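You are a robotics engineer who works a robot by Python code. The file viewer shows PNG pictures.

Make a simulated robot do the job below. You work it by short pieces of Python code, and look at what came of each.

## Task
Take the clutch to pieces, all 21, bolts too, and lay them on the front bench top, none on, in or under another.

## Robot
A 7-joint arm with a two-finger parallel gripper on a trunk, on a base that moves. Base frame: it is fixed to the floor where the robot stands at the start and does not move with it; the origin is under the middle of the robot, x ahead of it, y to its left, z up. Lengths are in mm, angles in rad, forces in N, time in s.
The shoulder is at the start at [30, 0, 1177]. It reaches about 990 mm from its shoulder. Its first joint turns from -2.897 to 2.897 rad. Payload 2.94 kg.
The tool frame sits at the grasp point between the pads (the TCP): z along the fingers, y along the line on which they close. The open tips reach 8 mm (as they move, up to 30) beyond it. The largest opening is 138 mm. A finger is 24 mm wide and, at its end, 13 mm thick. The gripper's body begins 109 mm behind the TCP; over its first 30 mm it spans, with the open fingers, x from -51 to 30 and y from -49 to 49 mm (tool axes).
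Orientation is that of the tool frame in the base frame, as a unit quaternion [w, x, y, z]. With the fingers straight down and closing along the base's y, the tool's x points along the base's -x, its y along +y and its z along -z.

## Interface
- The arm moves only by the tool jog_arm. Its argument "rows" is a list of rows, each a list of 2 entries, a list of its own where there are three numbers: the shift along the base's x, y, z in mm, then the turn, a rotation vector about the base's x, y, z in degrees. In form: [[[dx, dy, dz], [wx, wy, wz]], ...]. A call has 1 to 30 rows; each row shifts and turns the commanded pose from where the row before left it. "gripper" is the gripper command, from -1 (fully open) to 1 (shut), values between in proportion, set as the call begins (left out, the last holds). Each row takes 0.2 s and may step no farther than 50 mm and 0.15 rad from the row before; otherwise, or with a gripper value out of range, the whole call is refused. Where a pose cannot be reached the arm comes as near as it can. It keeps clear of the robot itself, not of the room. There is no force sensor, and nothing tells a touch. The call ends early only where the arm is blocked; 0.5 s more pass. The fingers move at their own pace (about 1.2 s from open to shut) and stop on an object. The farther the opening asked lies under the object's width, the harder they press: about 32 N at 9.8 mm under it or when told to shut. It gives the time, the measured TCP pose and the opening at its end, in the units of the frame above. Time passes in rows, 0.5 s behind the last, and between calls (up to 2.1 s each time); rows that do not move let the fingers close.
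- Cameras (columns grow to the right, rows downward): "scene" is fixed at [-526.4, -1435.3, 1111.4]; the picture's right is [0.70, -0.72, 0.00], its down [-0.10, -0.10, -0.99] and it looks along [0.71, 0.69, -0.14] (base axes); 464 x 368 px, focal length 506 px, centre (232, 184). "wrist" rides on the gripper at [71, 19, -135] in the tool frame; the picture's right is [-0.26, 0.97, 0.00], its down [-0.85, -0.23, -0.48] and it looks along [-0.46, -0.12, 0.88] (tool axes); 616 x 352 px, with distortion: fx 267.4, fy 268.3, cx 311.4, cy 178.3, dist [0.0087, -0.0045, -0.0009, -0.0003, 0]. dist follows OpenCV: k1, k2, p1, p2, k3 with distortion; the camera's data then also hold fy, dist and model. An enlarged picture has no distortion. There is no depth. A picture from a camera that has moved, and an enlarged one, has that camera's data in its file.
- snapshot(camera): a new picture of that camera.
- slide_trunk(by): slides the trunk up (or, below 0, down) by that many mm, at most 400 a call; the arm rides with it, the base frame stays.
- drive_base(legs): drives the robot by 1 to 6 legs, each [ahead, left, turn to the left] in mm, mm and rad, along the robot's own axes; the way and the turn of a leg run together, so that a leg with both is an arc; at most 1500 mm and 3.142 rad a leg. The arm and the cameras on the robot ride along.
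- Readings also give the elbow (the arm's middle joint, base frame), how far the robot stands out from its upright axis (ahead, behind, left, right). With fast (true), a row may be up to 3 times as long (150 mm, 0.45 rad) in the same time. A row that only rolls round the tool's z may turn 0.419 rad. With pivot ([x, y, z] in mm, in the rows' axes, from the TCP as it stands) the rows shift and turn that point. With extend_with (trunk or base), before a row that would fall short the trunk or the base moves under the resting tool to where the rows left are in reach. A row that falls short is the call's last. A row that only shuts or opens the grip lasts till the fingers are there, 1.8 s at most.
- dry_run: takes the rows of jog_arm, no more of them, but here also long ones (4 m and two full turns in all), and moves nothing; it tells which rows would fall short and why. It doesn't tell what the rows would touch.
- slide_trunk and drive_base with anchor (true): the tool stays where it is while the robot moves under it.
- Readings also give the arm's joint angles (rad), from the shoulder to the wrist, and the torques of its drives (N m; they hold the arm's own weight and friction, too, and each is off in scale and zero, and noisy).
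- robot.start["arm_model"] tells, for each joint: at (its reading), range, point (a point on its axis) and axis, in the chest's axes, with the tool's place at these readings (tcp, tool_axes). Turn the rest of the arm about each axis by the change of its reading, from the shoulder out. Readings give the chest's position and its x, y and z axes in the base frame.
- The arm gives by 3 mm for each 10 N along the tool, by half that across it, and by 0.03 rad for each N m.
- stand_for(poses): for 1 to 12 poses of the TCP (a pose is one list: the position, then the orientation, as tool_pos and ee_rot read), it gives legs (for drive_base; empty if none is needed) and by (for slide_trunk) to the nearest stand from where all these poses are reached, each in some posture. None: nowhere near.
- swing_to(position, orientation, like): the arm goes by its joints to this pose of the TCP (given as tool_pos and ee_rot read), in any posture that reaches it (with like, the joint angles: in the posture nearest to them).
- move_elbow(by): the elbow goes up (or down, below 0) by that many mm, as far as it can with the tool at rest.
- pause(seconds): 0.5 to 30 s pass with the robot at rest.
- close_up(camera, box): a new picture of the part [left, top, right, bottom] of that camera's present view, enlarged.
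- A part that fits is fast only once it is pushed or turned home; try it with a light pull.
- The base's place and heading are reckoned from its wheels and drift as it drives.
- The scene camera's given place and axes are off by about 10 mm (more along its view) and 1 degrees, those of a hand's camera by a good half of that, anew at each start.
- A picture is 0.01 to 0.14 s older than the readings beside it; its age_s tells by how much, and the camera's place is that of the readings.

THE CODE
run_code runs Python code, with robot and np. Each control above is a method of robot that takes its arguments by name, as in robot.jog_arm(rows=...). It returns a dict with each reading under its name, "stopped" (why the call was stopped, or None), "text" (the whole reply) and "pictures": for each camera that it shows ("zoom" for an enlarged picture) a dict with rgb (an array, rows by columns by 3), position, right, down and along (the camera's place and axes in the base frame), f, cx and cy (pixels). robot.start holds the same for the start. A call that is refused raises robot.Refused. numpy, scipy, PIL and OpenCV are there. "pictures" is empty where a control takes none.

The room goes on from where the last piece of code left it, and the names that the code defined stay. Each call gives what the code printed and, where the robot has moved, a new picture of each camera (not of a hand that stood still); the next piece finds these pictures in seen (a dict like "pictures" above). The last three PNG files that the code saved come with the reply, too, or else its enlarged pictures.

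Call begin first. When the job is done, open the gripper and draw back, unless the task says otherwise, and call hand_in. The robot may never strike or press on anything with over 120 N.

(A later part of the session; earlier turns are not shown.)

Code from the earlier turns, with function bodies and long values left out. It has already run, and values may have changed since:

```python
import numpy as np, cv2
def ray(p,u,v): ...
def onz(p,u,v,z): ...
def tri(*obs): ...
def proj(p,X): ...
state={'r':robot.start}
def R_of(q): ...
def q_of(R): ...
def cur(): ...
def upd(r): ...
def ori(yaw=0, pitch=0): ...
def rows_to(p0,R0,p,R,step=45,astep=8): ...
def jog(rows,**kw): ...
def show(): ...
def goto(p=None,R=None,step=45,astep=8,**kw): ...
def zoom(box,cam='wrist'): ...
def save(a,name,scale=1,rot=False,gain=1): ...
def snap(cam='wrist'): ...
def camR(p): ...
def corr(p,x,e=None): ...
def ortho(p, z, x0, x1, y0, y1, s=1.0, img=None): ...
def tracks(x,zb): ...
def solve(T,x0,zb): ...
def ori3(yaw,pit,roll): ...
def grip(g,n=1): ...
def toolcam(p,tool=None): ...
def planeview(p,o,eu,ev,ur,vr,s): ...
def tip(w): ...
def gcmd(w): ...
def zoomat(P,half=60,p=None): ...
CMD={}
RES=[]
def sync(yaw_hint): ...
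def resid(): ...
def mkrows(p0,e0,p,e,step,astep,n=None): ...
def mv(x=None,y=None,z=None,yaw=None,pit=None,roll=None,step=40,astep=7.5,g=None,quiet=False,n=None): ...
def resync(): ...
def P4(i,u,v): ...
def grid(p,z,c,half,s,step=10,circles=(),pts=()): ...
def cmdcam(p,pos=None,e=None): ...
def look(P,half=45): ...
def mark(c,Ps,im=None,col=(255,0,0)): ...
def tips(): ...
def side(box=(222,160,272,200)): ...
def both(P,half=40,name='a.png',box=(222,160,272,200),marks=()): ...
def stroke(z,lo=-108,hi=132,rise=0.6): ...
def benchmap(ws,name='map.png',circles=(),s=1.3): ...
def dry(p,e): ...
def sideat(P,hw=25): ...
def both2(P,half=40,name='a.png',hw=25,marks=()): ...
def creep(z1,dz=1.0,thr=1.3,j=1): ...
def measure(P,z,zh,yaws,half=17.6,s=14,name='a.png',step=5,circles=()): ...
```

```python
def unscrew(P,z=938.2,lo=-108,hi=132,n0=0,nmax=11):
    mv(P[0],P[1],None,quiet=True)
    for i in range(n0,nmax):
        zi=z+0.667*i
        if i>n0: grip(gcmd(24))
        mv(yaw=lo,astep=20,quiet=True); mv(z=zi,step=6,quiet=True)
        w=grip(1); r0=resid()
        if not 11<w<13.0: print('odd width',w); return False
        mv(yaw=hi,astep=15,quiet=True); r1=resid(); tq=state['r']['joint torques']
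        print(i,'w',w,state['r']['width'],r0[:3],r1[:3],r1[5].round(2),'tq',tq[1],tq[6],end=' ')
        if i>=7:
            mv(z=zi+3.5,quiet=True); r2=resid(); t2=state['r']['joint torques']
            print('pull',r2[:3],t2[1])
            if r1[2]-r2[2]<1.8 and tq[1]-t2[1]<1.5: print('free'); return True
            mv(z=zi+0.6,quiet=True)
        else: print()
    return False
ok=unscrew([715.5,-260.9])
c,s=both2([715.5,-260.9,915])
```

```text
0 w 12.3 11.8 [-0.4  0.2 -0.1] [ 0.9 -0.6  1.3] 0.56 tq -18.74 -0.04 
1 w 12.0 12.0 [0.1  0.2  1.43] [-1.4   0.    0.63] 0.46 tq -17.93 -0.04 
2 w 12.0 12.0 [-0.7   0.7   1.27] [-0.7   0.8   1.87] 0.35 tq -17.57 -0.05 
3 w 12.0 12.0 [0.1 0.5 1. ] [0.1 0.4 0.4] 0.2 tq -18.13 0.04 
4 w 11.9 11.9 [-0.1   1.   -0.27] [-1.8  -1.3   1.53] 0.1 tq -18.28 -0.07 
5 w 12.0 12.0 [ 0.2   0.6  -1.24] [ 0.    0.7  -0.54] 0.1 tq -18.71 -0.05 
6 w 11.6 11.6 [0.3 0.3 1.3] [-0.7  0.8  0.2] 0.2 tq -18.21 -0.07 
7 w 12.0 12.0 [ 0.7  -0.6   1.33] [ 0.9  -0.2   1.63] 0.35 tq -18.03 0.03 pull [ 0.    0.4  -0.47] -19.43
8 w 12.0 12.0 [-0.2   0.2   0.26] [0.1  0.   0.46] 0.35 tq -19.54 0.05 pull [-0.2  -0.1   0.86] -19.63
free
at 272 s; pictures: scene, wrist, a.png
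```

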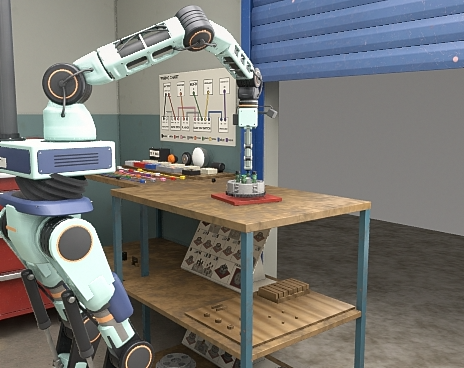

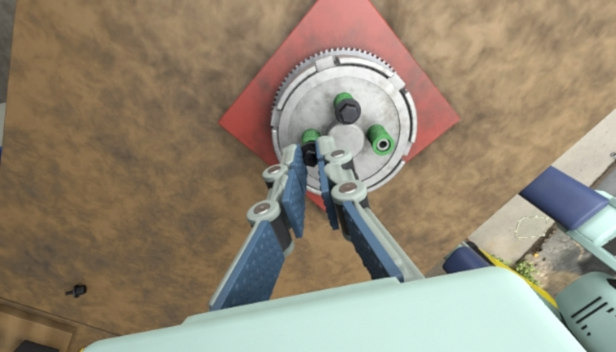

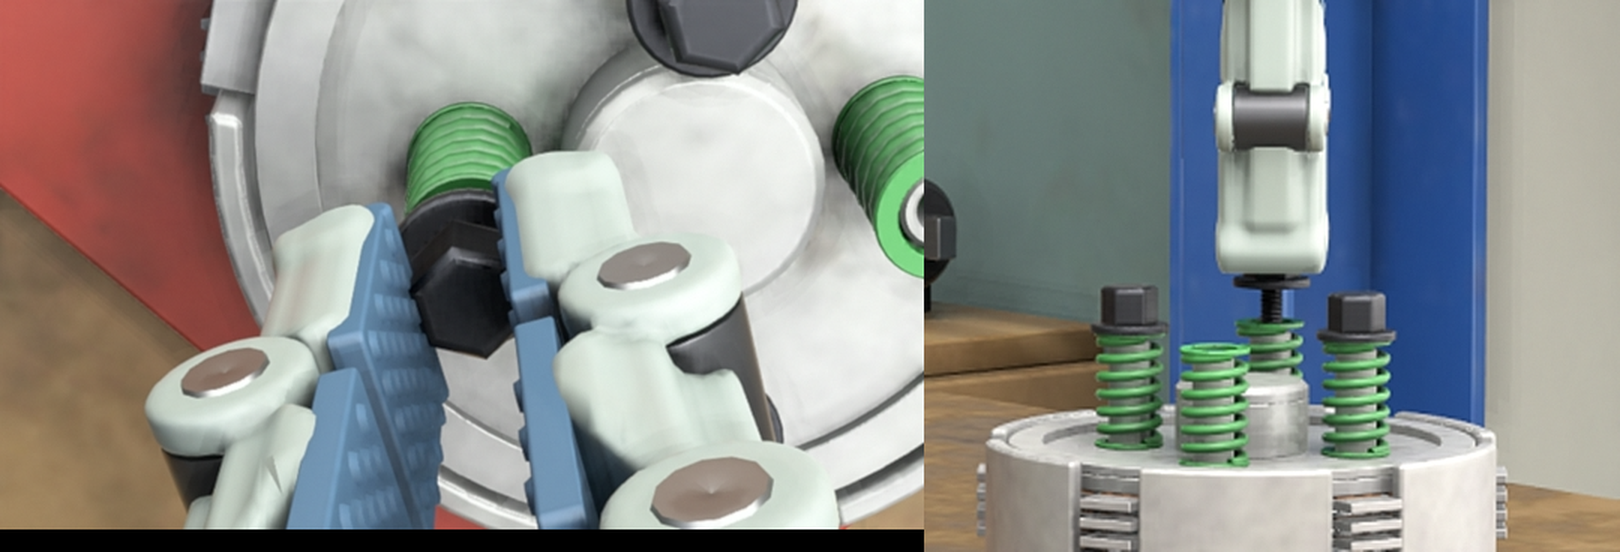

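```python
def laybolt(x,y,name='b.png'):
    mv(z=965,step=5,quiet=True); mv(z=1000,quiet=True); mv(yaw=15,astep=20,quiet=True)
    mv(x-31,y-8,990,pit=-48,step=45,quiet=True)
    mv(z=870,quiet=True); mv(z=854,step=8,quiet=True); print('w',state['r']['width'])
    creep(850.4,1.2)
    grip(gcmd(30)); robot.pause(seconds=0.5)
    mv(z=900,step=15,quiet=True)
    both2([x,y,825],60,name)
    mv(z=990,quiet=True); mv(740,-150,1000,yaw=12,pit=0,step=45,quiet=True,g=gcmd(24))
laybolt(930,55)
mv(677,-248.8,980)
cs=measure([677,-248.8],916,955,[12,102,-78])
```

```text
w 12.0
852.8 854.2 -22.63 -7.66 -0.98
851.6 851.8 -22.72 -7.34 -0.91
850.4 851.6 -22.84 -7.3 -0.85
at [ 677.  -248.8  980. ] [12.  0.  0.] res [-0.4   1.3   2.   -0.07 -0.47  0.29] w 24.0 q7 0.021
at [ 677.  -248.8  955. ] [12.  0.  0.] res [-1.4  -0.6  -0.1  -0.2  -0.25  0.06] w 24.0 q7 0.037
at [ 677.  -248.8  955. ] [102.   0.   0.] res [ 0.3  -0.1   0.3   0.18 -0.14  0.18] w 24.0 q7 -1.367
at [ 677.  -248.8  955. ] [-78.   0.   0.] res [-0.5   1.7   1.7   0.    0.    0.09] w 24.0 q7 1.388
at 292 s; pictures: scene, wrist, b.png, a.png
```

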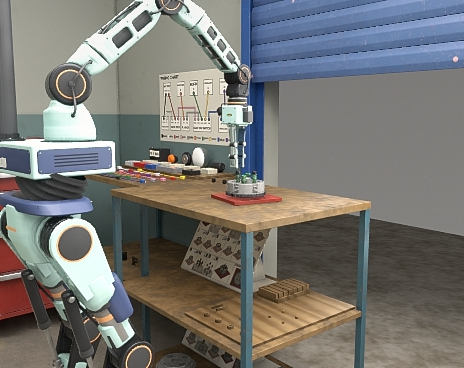

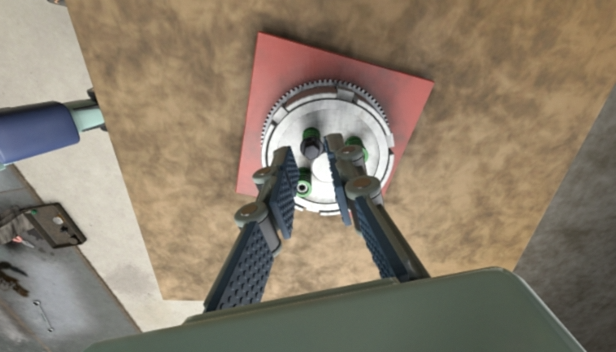

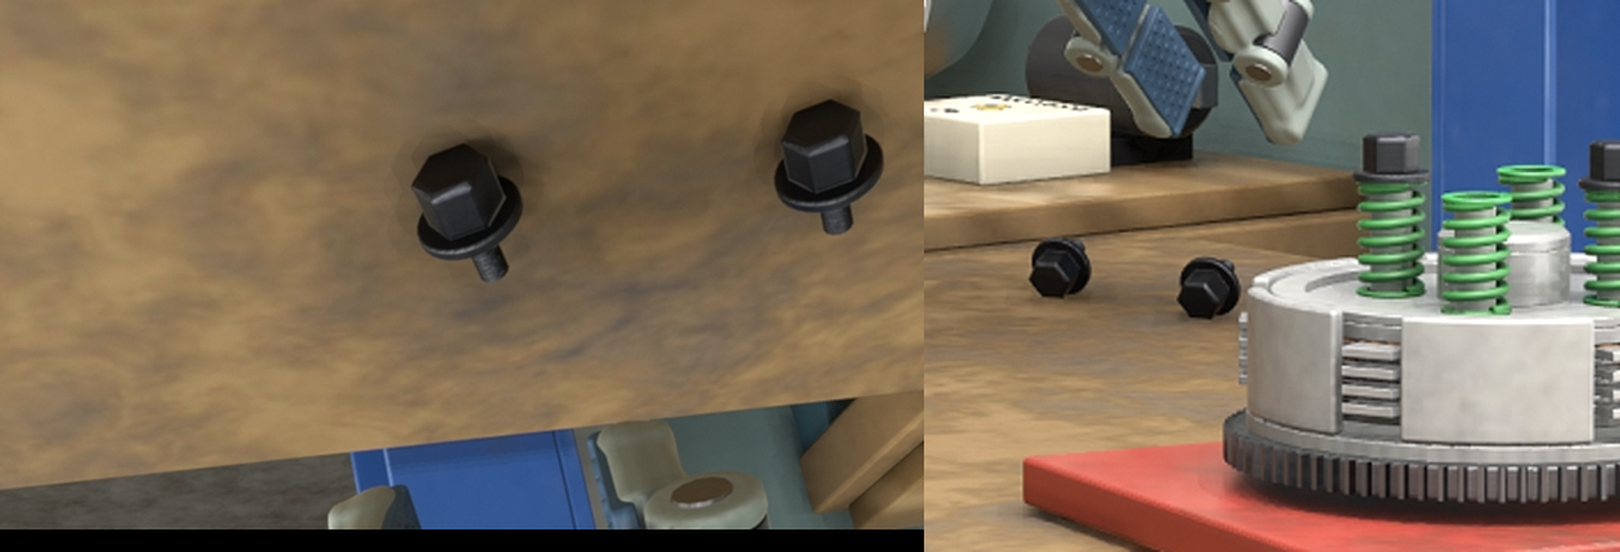

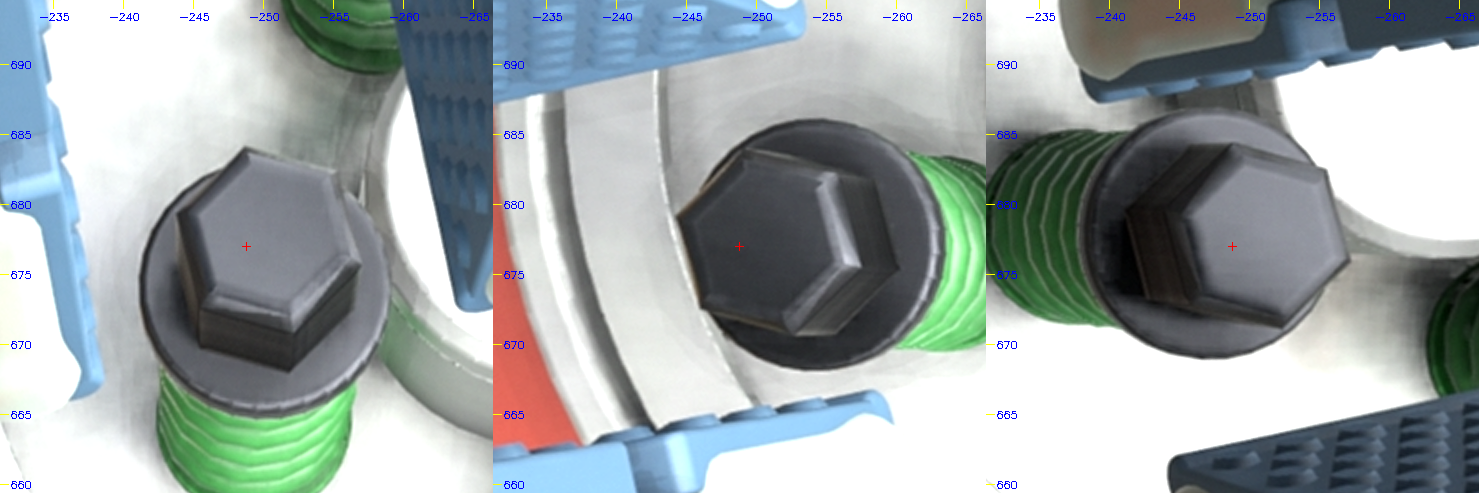

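```python
ok=unscrew([677.5,-250.6])
c,s=both2([677.5,-250.6,915])
```

```text
0 w 12.5 11.9 [1.  1.  1.6] [-0.1  0.1  0.4] 0.1 tq -17.13 0.08 
1 w 12.2 12.2 [-0.7  -0.1   0.73] [-0.7  -0.6   1.33] 0.1 tq -16.38 -0.04 
2 w 12.0 12.0 [0.5  1.5  1.57] [0.   0.5  1.37] 0.2 tq -16.71 0.04 
3 w 12.0 12.0 [-0.1  0.5  0.5] [-0.2 -0.4  1.5] 0.35 tq -17.09 -0.06 
4 w 12.0 12.0 [0.6  0.2  1.43] [0.6  0.3  2.23] 0.1 tq -17.78 0.05 
5 w 12.0 12.0 [0.5  1.2  1.66] [0.4  0.8  2.36] 0.2 tq -17.75 -0.01 
6 w 12.0 12.0 [0.4 1.  1.1] [ 0.6 -0.5  2. ] 0.56 tq -16.3 -0.03 
7 w 12.0 12.0 [0.2  0.3  0.53] [-0.7   2.1   1.53] 0.56 tq -18.1 0.03 pull [-1.1   0.    1.63] -17.69
free
at 358 s; pictures: scene, wrist, a.png
```

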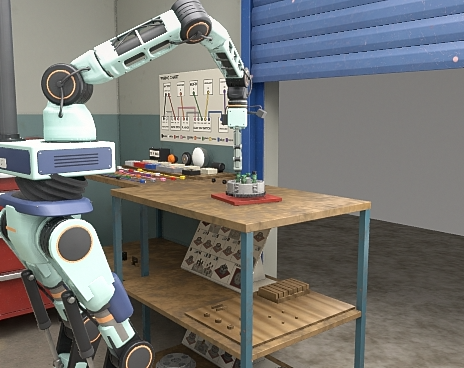

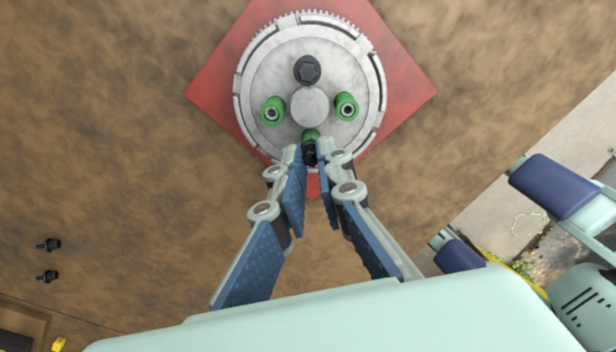

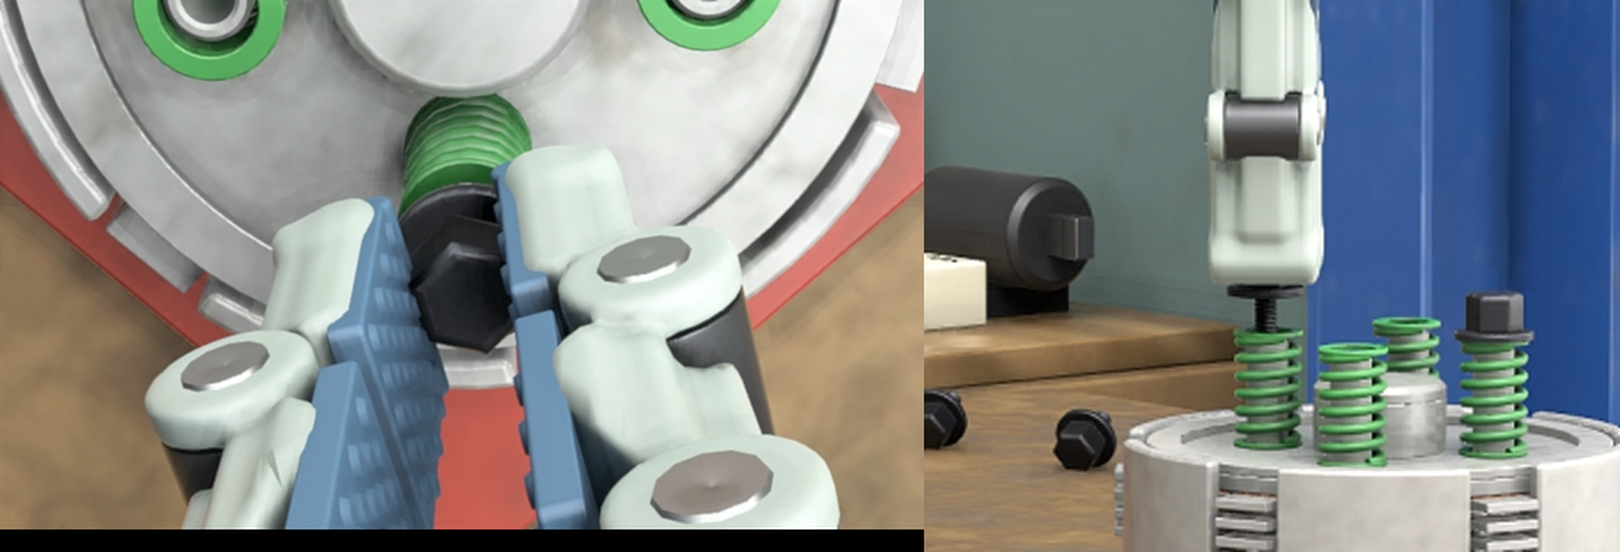

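```python
laybolt(935,-10)
mv(703.5,-299,980)
cs=measure([703.5,-299],916,955,[12,102,-78])
```

```text
w 12.0
852.8 854.6 -22.28 -7.23 -1.17
851.6 852.5 -22.31 -7.51 -1.05
850.4 851.4 -22.7 -7.49 -1.08
at [ 703.5 -299.   980. ] [12.  0.  0.] res [ 0.1   1.7   1.1   0.13 -0.1   0.06] w 24.0 q7 -0.066
at [ 703.5 -299.   955. ] [12.  0.  0.] res [-1.    1.7   2.   -0.11 -0.01  0.06] w 24.0 q7 -0.052
at [ 703.5 -299.   955. ] [102.   0.   0.] res [-0.3  -0.3   1.2   0.07  0.09  0.5 ] w 24.0 q7 -1.491
at [ 703.5 -299.   955. ] [-78.   0.   0.] res [-0.4  -0.8   1.1  -0.11  0.23  0.02] w 24.0 q7 1.34
at 379 s; pictures: scene, wrist, b.png, a.png
```

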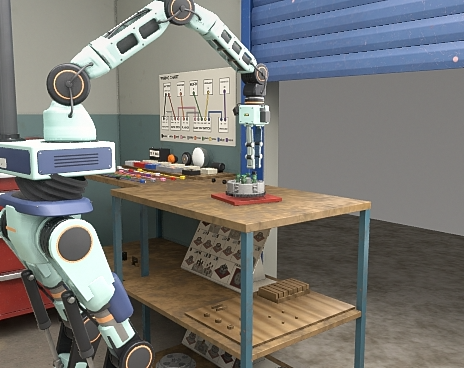

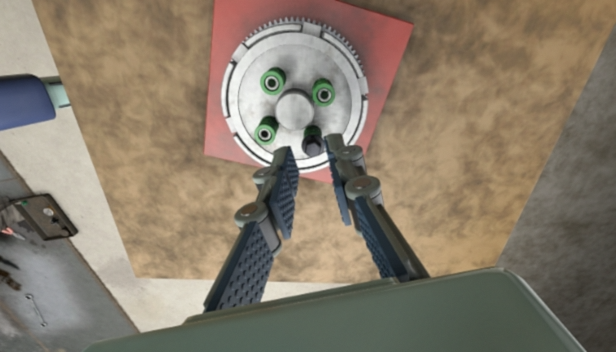

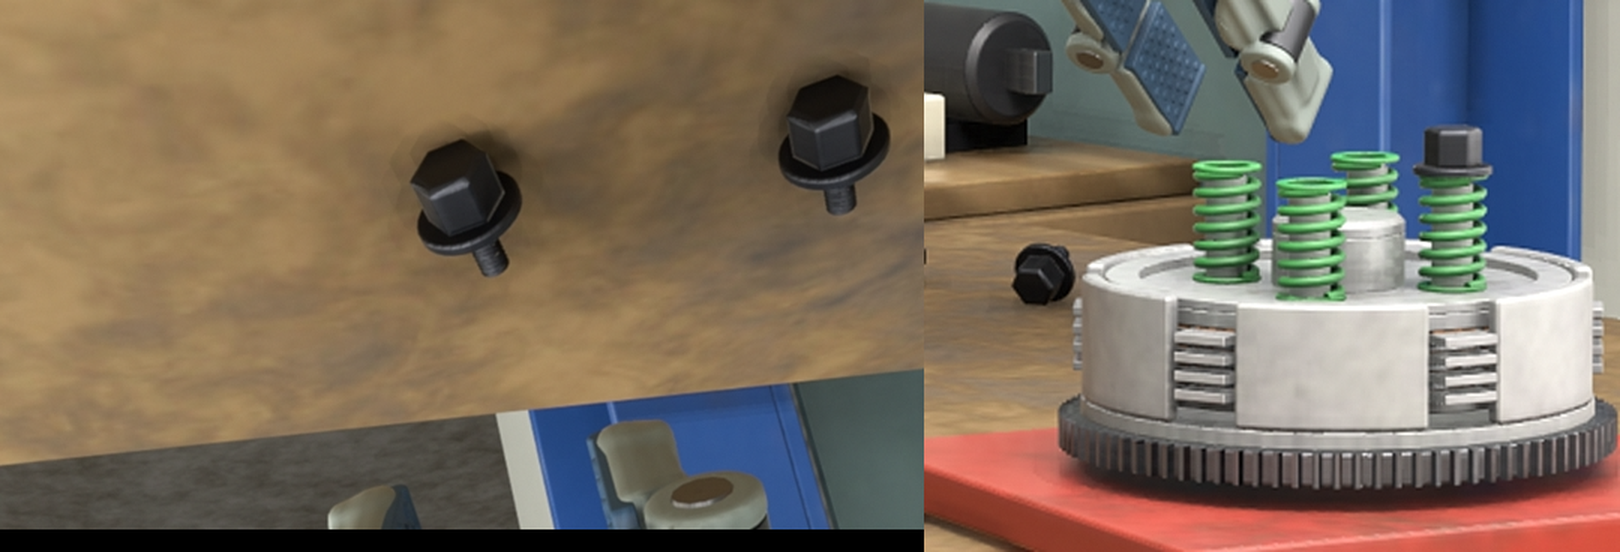

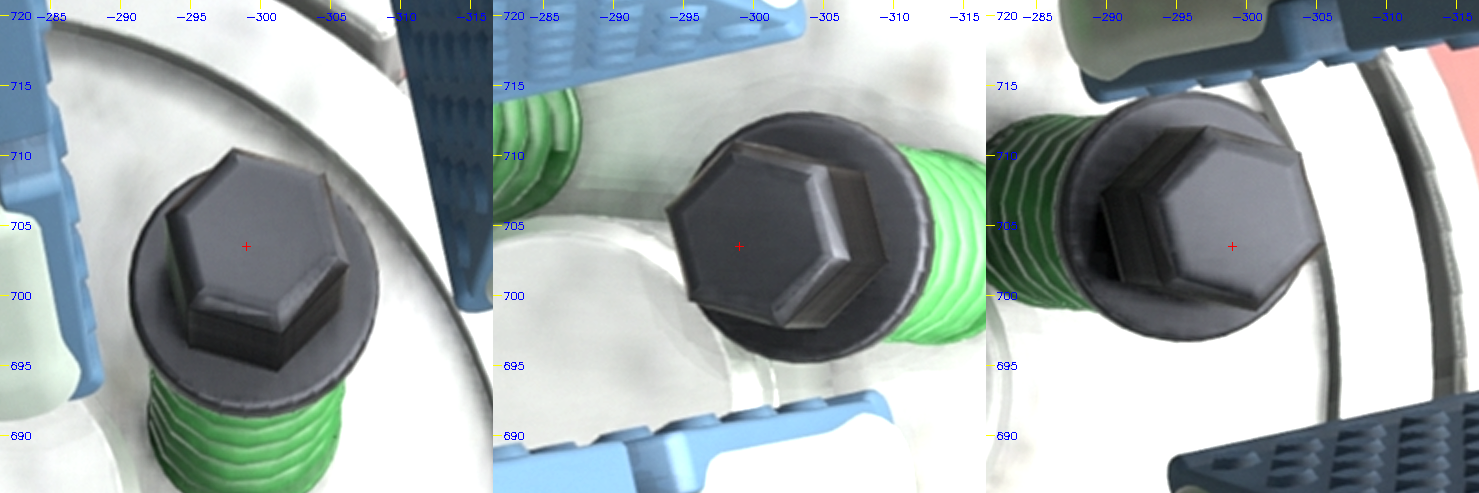

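```python
ok=unscrew([704.6,-299.6])
c,s=both2([704.6,-299.6,915])
```

```text
0 w 12.6 11.8 [1.5 0.1 1.2] [ 1.4 -0.1  1.8] 0.2 tq -18.63 -0.05 
1 w 11.7 11.7 [-0.4   0.1   1.63] [0.9  1.   2.23] 0.46 tq -17.88 0.03 
2 w 12.1 12.1 [0.8  1.8  1.77] [1.1  1.5  2.37] 0.35 tq -17.83 0.03 
3 w 12.1 12.1 [0.3 1.3 2.8] [-0.2  0.6  2.2] 0.35 tq -16.97 0.03 
4 w 11.9 11.9 [-0.3   1.7   1.73] [0.8  1.   2.63] 0.2 tq -19.15 0.07 
5 w 11.9 11.9 [2.2  1.   1.76] [-1.1   1.7   1.86] 0.46 tq -18.86 -0.02 
6 w 11.8 11.8 [-1.   1.6  1.3] [0.2 0.4 2.1] 0.1 tq -18.87 -0.02 
7 w 11.8 11.8 [0.9  1.3  1.33] [1.   0.7  1.73] 0.1 tq -18.35 -0.09 pull [1.1  0.5  1.13] -18.84
free
at 445 s; pictures: scene, wrist, a.png
```

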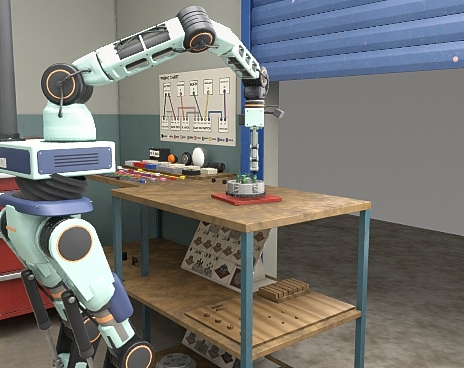

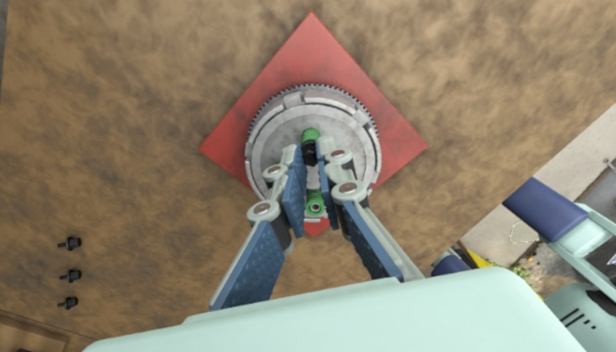

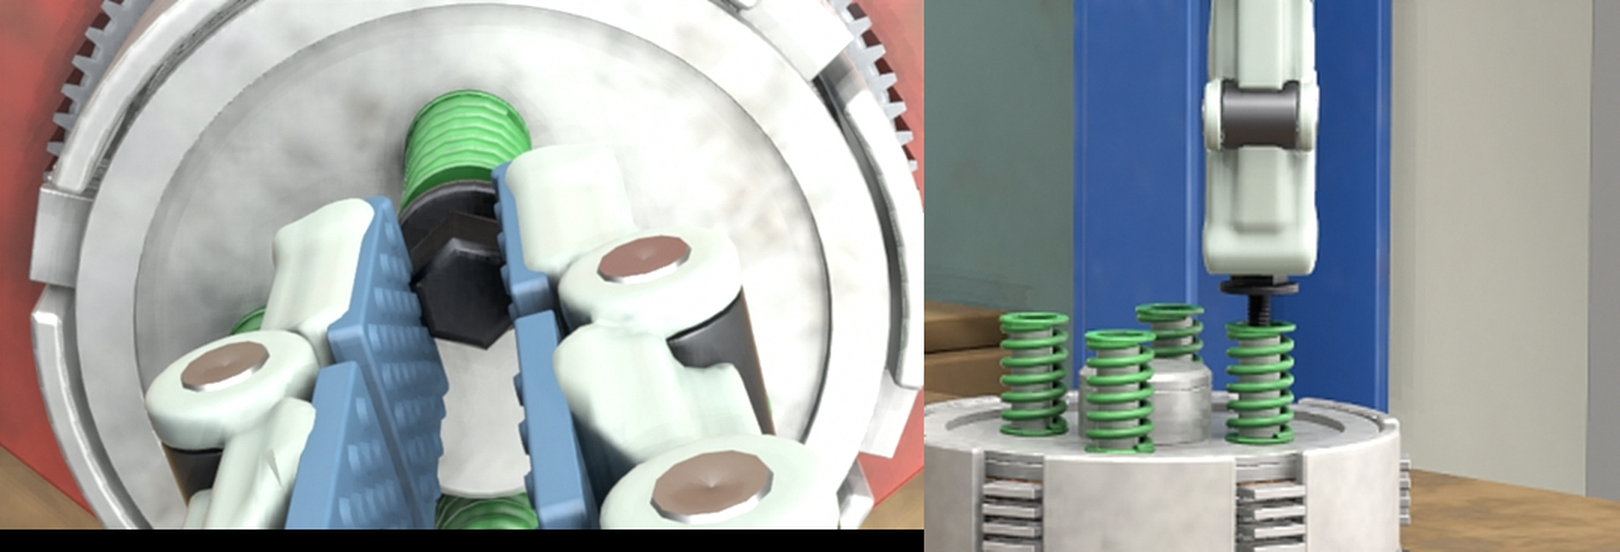

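```python
print(np.array([np.mean(RES[i:i+15],0) for i in range(0,len(RES),15)]))
RES[:]=RES[-25:]; resync()
laybolt(940,-75)
mv(691,-274,990)
cs=measure([691,-274],904,975,[12,102,-78],half=42,s=7,step=10)
```

```text
[[ 0.66 -0.55 -0.33  0.03 -0.21  0.18]
 [ 0.61 -0.14  0.37  0.01 -0.01  0.22]
 [ 0.89 -0.37 -0.05 -0.12  0.06  0.12]
 [-0.07 -0.21  0.15 -0.28  0.01 -0.02]
 [ 0.05 -0.27  0.42 -0.06 -0.07  0.09]
 [-0.19  0.09  0.6   0.07  0.01  0.13]
 [-0.03  0.19  0.82  0.03  0.02  0.13]
 [-0.3   0.71  1.22 -0.09 -0.1   0.14]
 [ 0.04  0.26  1.04 -0.    0.06  0.13]
 [ 0.23  0.59  1.15  0.04 -0.04  0.13]
 [ 0.43  0.53  1.32 -0.05 -0.03  0.13]
 [ 0.27  1.31  2.26 -0.01 -0.08  0.17]
 [ 0.68  0.56  1.58  0.12 -0.04  0.18]]
bias [ 0.54  0.9   1.95  0.02 -0.06  0.16] 25
w 11.8
852.8 852.4 -22.26 -7.57 -1.19
851.6 851.6 -22.31 -7.24 -1.2
850.4 851.5 -20.21 -6.29 -0.78
touch
at [ 691. -274.  990.] [12.    0.   -0.06] res [-1.1  -1.1   1.5   0.11 -0.44  0.29] w 24.1 q7 0.002
at [ 691. -274.  975.] [12.    0.   -0.06] res [ 0.7   1.1   0.4  -0.15 -0.24  0.06] w 24.1 q7 0.014
at [ 691. -274.  975.] [102.     0.    -0.06] res [-0.6  -0.4  -0.4   0.17 -0.09  0.18] w 24.1 q7 -1.405
at [ 691. -274.  975.] [-78.     0.    -0.06] res [-0.5  -0.6  -0.1   0.08  0.03 -0.23] w 24.1 q7 1.398
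at 467 s; pictures: scene, wrist, b.png, a.png
```

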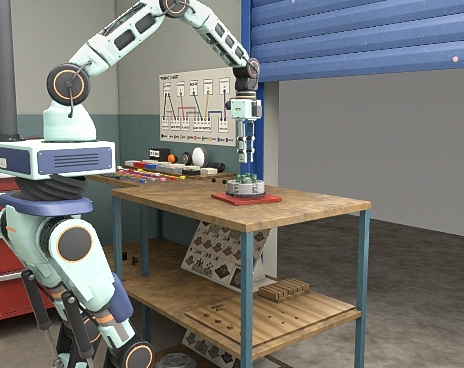

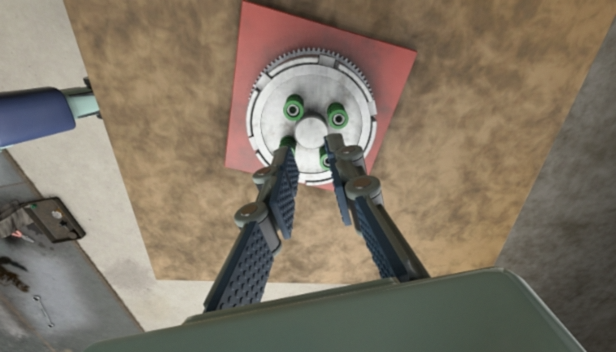

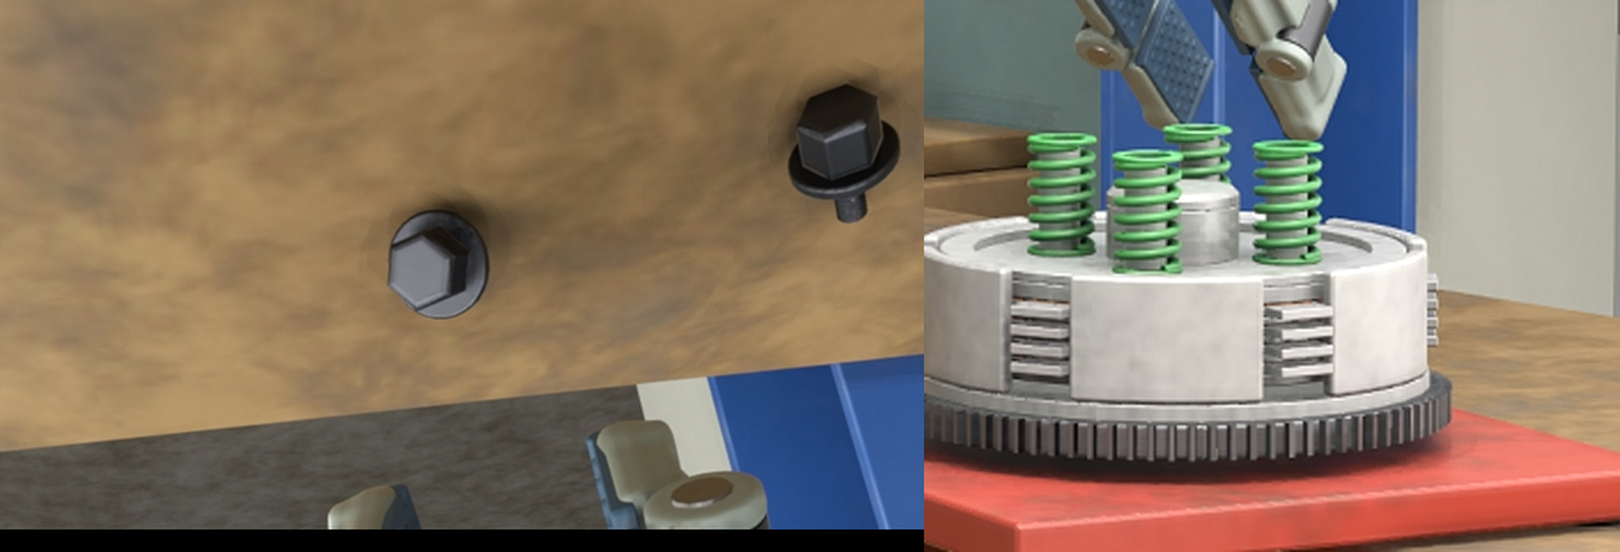

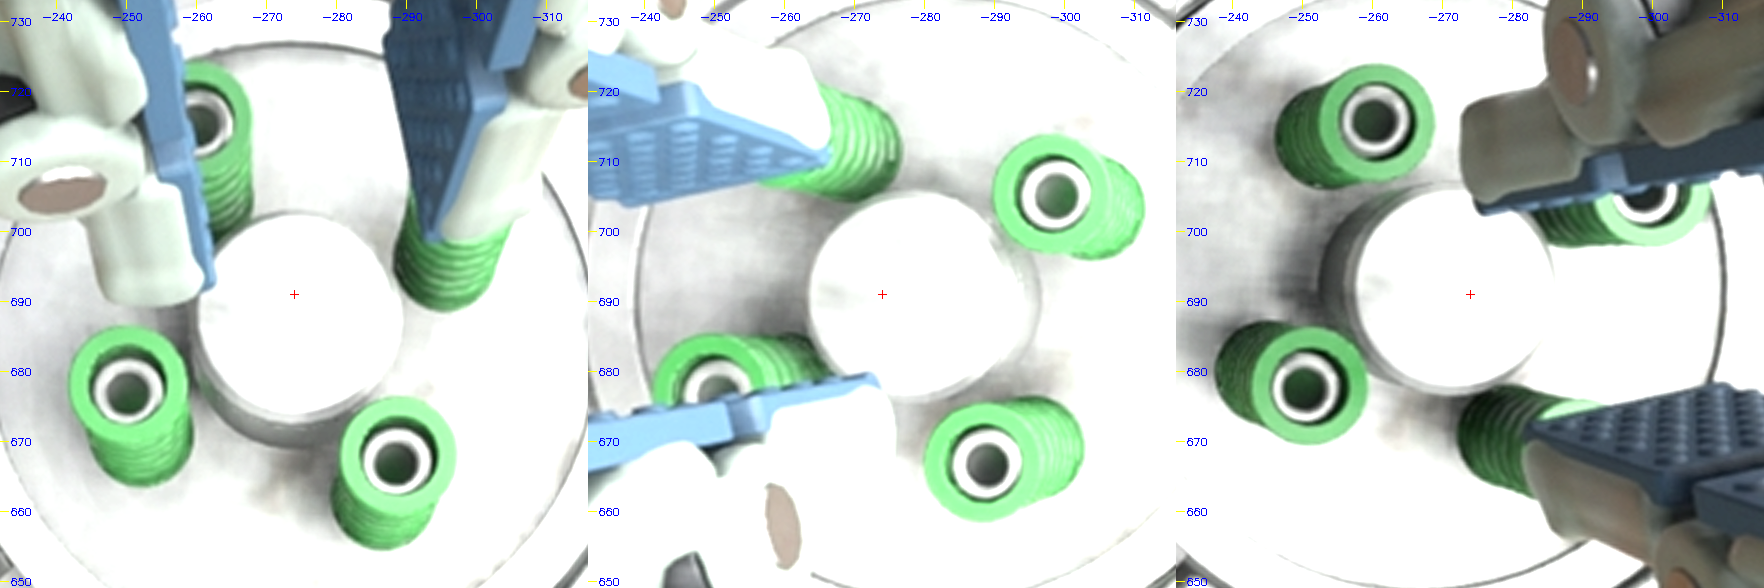

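```python
SP=[((667.2,-288.6),30),((677.9,-250.4),-60),((715.7,-260.4),30),((705.4,-298.7),-60)]
def pickspring(i):
    (x,y),yaw=SP[i]
    mv(x,y,965,yaw=yaw,pit=0,roll=0,g=gcmd(26),quiet=True); mv(z=940,quiet=True); mv(z=919,step=7)
    w=grip(1); print('w',w,resid())
    assert 13<w<18
    r=mv(z=923,step=4);print(r['joint torques'])
    r=mv(z=960,step=7);print(r['joint torques'])
pickspring(0)
c,s=both2([667,-288,915])
```

```text
at [ 667.2 -288.6  919. ] [30.  0.  0.] res [-0.5  -1.5  -0.3  -0.05 -0.25 -0.2 ] w 26.2 q7 -0.223
w 16.9 [-0.7  -1.4  -0.1  -0.05 -0.25  0.13]
at [ 667.2 -288.6  923. ] [30.  0.  0.] res [-1.   -0.9  -2.5  -0.05 -0.25  0.13] w 16.9 q7 -0.234
[0.63, -17.89, 5.67, -5.75, 0.14, 0.14, -0.01]
at [ 667.2 -288.6  960. ] [30.  0.  0.] res [-1.9  -1.4   0.6  -0.05 -0.25  0.13] w 16.9 q7 -0.267
[0.65, -17.54, 5.55, -6.3, 0.17, 0.1, -0.06]
at 475 s; pictures: scene, wrist, a.png
```

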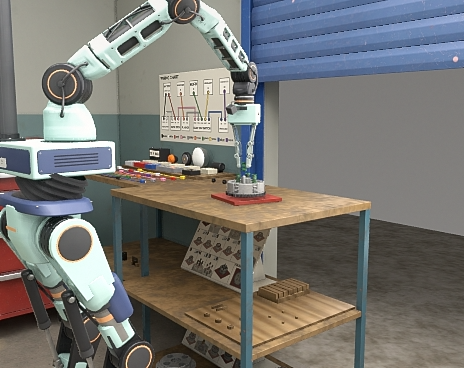

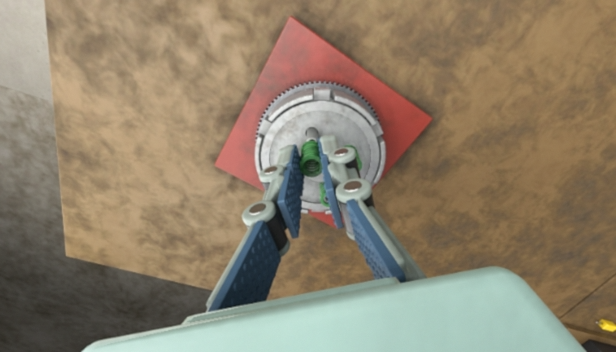

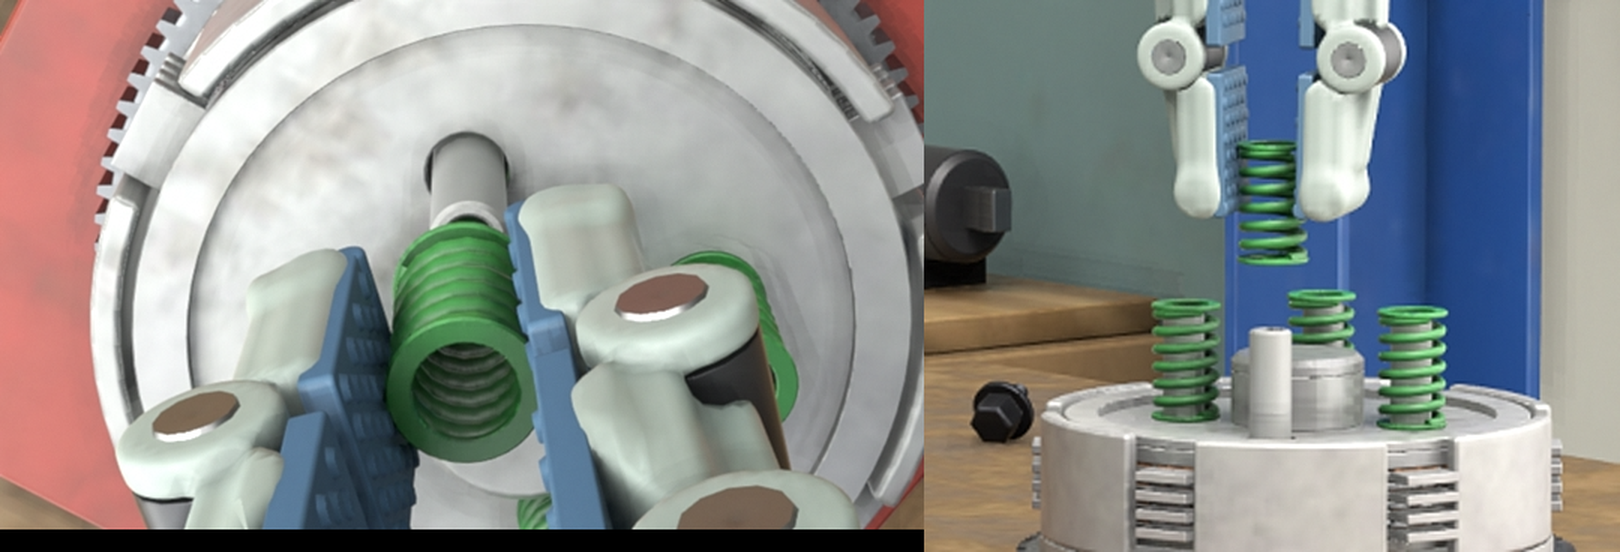

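```python
def putspring(x,y,name='b.png'):
    mv(z=985,quiet=True); mv(x,y,960,yaw=15,step=45,quiet=True)
    mv(z=880,quiet=True); mv(z=865,step=8,quiet=True)
    t=creep(857,1.0,1.1)
    if t: mv(z=CMD['p'][2]+0.7,quiet=True)
    grip(gcmd(28)); mv(z=900,step=12,quiet=True)
    both2([x,y,835],60,name); mv(z=980,quiet=True)
putspring(690,185)
```

```text
864.0 863.4 -22.77 -5.94 -0.04
863.0 861.7 -22.76 -6.22 -0.04
862.0 861.7 -22.88 -5.95 -0.08
861.0 859.3 -22.23 -6.24 -0.08
860.0 859.1 -23.17 -5.66 -0.08
859.0 859.1 -21.09 -6.2 -0.2
touch
at 485 s; pictures: scene, wrist, b.png
```

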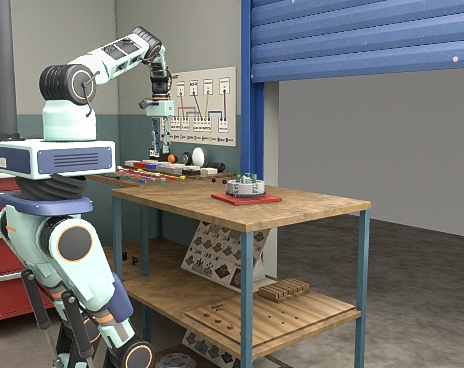

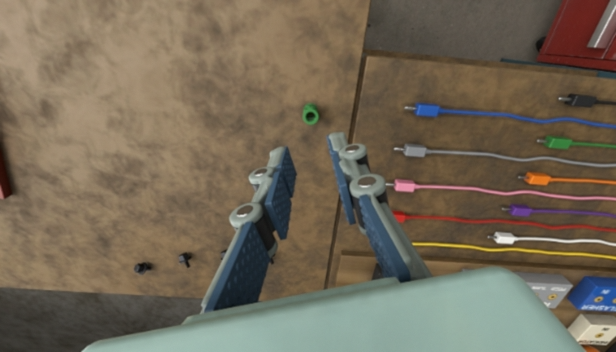

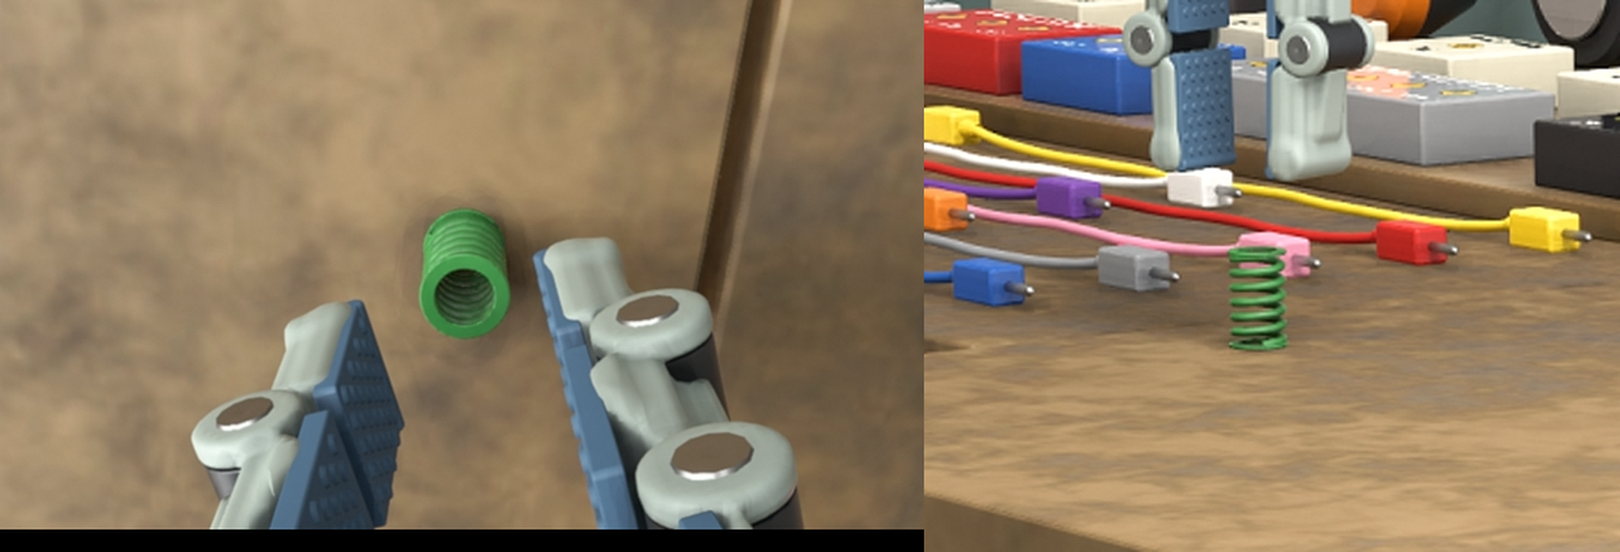

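```python
for i,(x,y) in zip((1,2,3),((645,189),(600,193),(555,197))):
    pickspring(i); putspring(x,y)
```

```text
at [ 677.9 -250.4  919. ] [-60.   0.   0.] res [-0.2  -1.5   0.7  -0.26  0.02  0.25] w 26.0 q7 1.206
w 16.6 [-0.4  -1.5   0.8  -0.26  0.02  0.25]
at [ 677.9 -250.4  923. ] [-60.   0.   0.] res [-0.1  -0.5  -0.2  -0.26  0.02  0.25] w 16.6 q7 1.204
[0.62, -18.57, 3.37, -6.73, 0.17, 0.06, -0.1]
at [ 677.9 -250.4  960. ] [-60.   0.   0.] res [ 0.5  -1.1  -0.8  -0.26  0.02  0.25] w 16.6 q7 1.18
[0.25, -17.81, 2.49, -7.04, 0.03, 0.0, 0.01]
864.0 862.8 -21.1 -5.79 -0.1
863.0 862.8 -21.37 -5.77 -0.11
862.0 860.1 -21.54 -5.52 -0.08
861.0 859.6 -20.91 -5.49 0.01
860.0 859.6 -19.91 -5.74 -0.21
touch
at [ 715.7 -260.4  919. ] [30.  0.  0.] res [ 0.1   0.5  -2.   -0.17  0.19 -0.09] w 26.3 q7 -0.215
w 17.0 [ 0.1   0.6  -2.   -0.17  0.19 -0.09]
at [ 715.7 -260.4  923. ] [30.  0.  0.] res [-0.5  -0.3   0.   -0.17  0.19 -0.09] w 17.0 q7 -0.216
[0.83, -19.53, 5.96, -5.96, 0.13, 0.03, -0.03]
at [ 715.7 -260.4  960. ] [30.  0.  0.] res [ 0.2   0.4  -0.8  -0.17  0.19 -0.09] w 17.0 q7 -0.241
[0.53, -18.83, 5.58, -6.46, 0.06, 0.09, 0.01]
864.0 863.1 -20.29 -5.82 -0.08
863.0 862.2 -20.08 -5.48 -0.1
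862.0 862.2 -20.49 -5.54 -0.04
861.0 860.7 -20.12 -5.61 -0.08
860.0 858.7 -20.25 -5.87 0.07
859.0 858.7 -18.57 -5.34 -0.12
touch
at [ 705.4 -298.7  919. ] [-60.   0.   0.] res [-0.1   1.7   0.3  -0.06 -0.1  -0.  ] w 26.2 q7 1.096
w 16.9 [-0.2   1.7   0.3  -0.11 -0.2  -0.  ]
at [ 705.4 -298.7  923. ] [-60.   0.   0.] res [-0.1   0.6  -0.7  -0.11 -0.2  -0.  ] w 16.9 q7 1.094
[0.63, -19.57, 3.6, -7.18, 0.17, 0.07, -0.09]
at [ 705.4 -298.7  960. ] [-60.   0.   0.] res [ 0.4  -0.6  -1.1  -0.11 -0.2  -0.  ] w 16.9 q7 1.089
[0.29, -19.59, 2.94, -7.45, 0.08, 0.08, 0.01]
864.0 862.1 -19.07 -5.49 -0.07
863.0 862.0 -19.1 -5.39 -0.09
862.0 861.9 -18.99 -5.44 -0.09
861.0 860.2 -18.98 -5.22 -0.05
860.0 860.0 -18.65 -4.73 -0.1
859.0 859.9 -15.94 -4.6 -0.3
touch
at 541 s; pictures: scene, wrist, b.png
```

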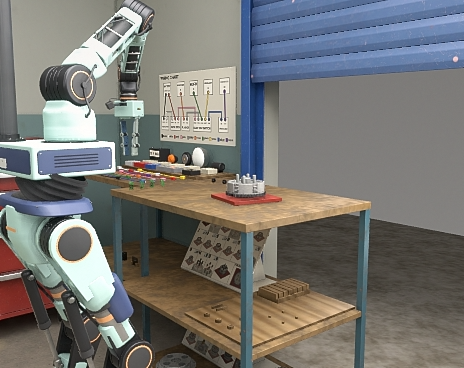

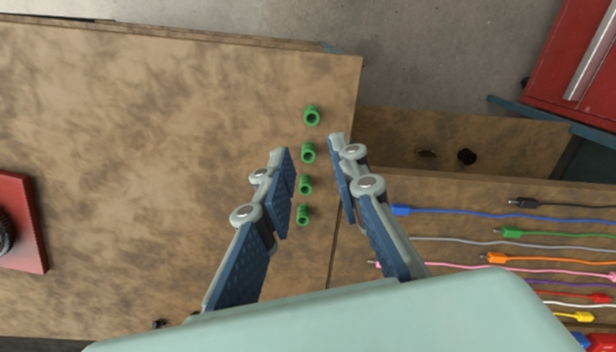

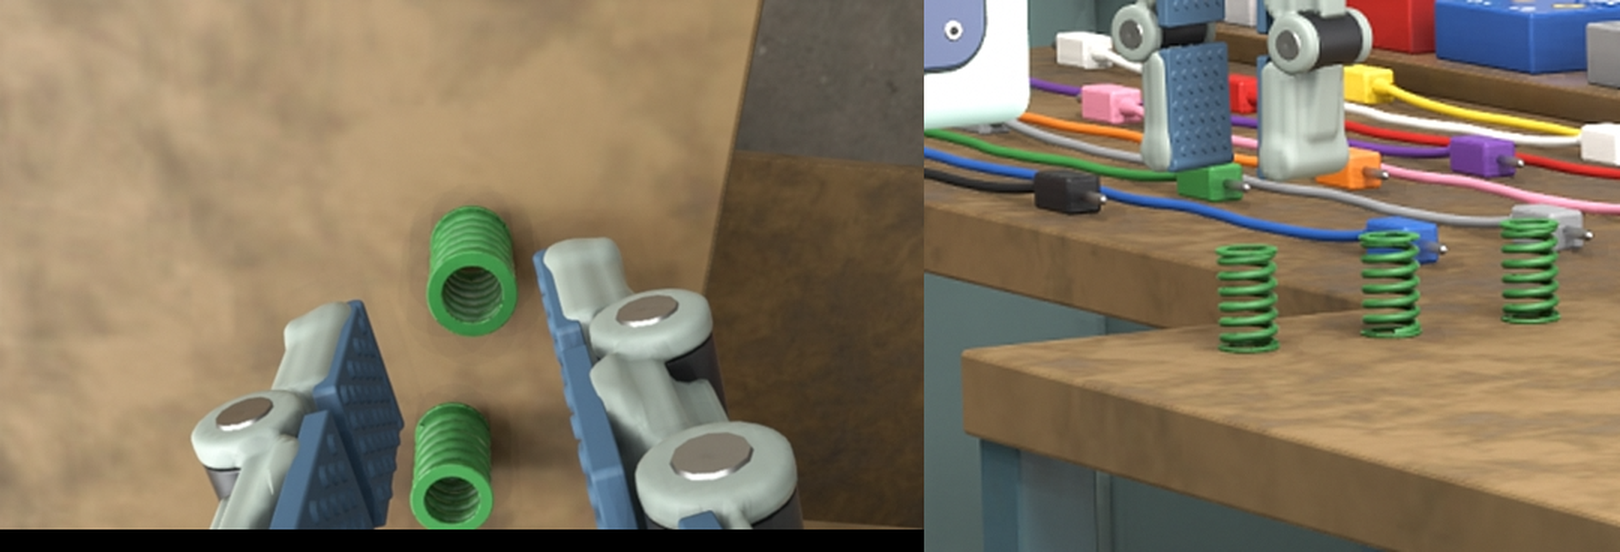

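```python
resync()
mv(691.4,-274.4,985,yaw=-15,pit=0,roll=0,g=-1,step=45)
cs=measure([691.4,-274.4],879,960,[-15,75,-105],half=75,s=4.2,step=10,circles=[(691.4,-274.4,55),(691.4,-274.4,65)])
save(np.hstack([grid(c,893,[691.4,-274.4],40,7,10,circles=[(691.4,-274.4,15)]) for c in cs]),'b.png')
```

```text
bias [-0.1  -0.33 -0.53 -0.03 -0.16  0.04] 87
at [ 691.4 -274.4  985. ] [-15.   0.   0.] res [ 1.9  -0.1   0.9   0.48  0.17  0.18] w 137.8 q7 0.417
at [ 691.4 -274.4  960. ] [-15.   0.   0.] res [-0.7  -0.2   0.8  -0.01 -0.11  0.07] w 137.8 q7 0.45
at [ 691.4 -274.4  960. ] [75.  0.  0.] res [-0.3  -0.2   0.5   0.21 -0.27  0.14] w 137.8 q7 -0.969
at [ 691.4 -274.4  960. ] [-105.    0.    0.] res [ 1.2   0.2  -0.2   0.16 -0.02 -0.53] w 137.8 q7 1.836
at 549 s; pictures: scene, wrist, a.png, b.png
```

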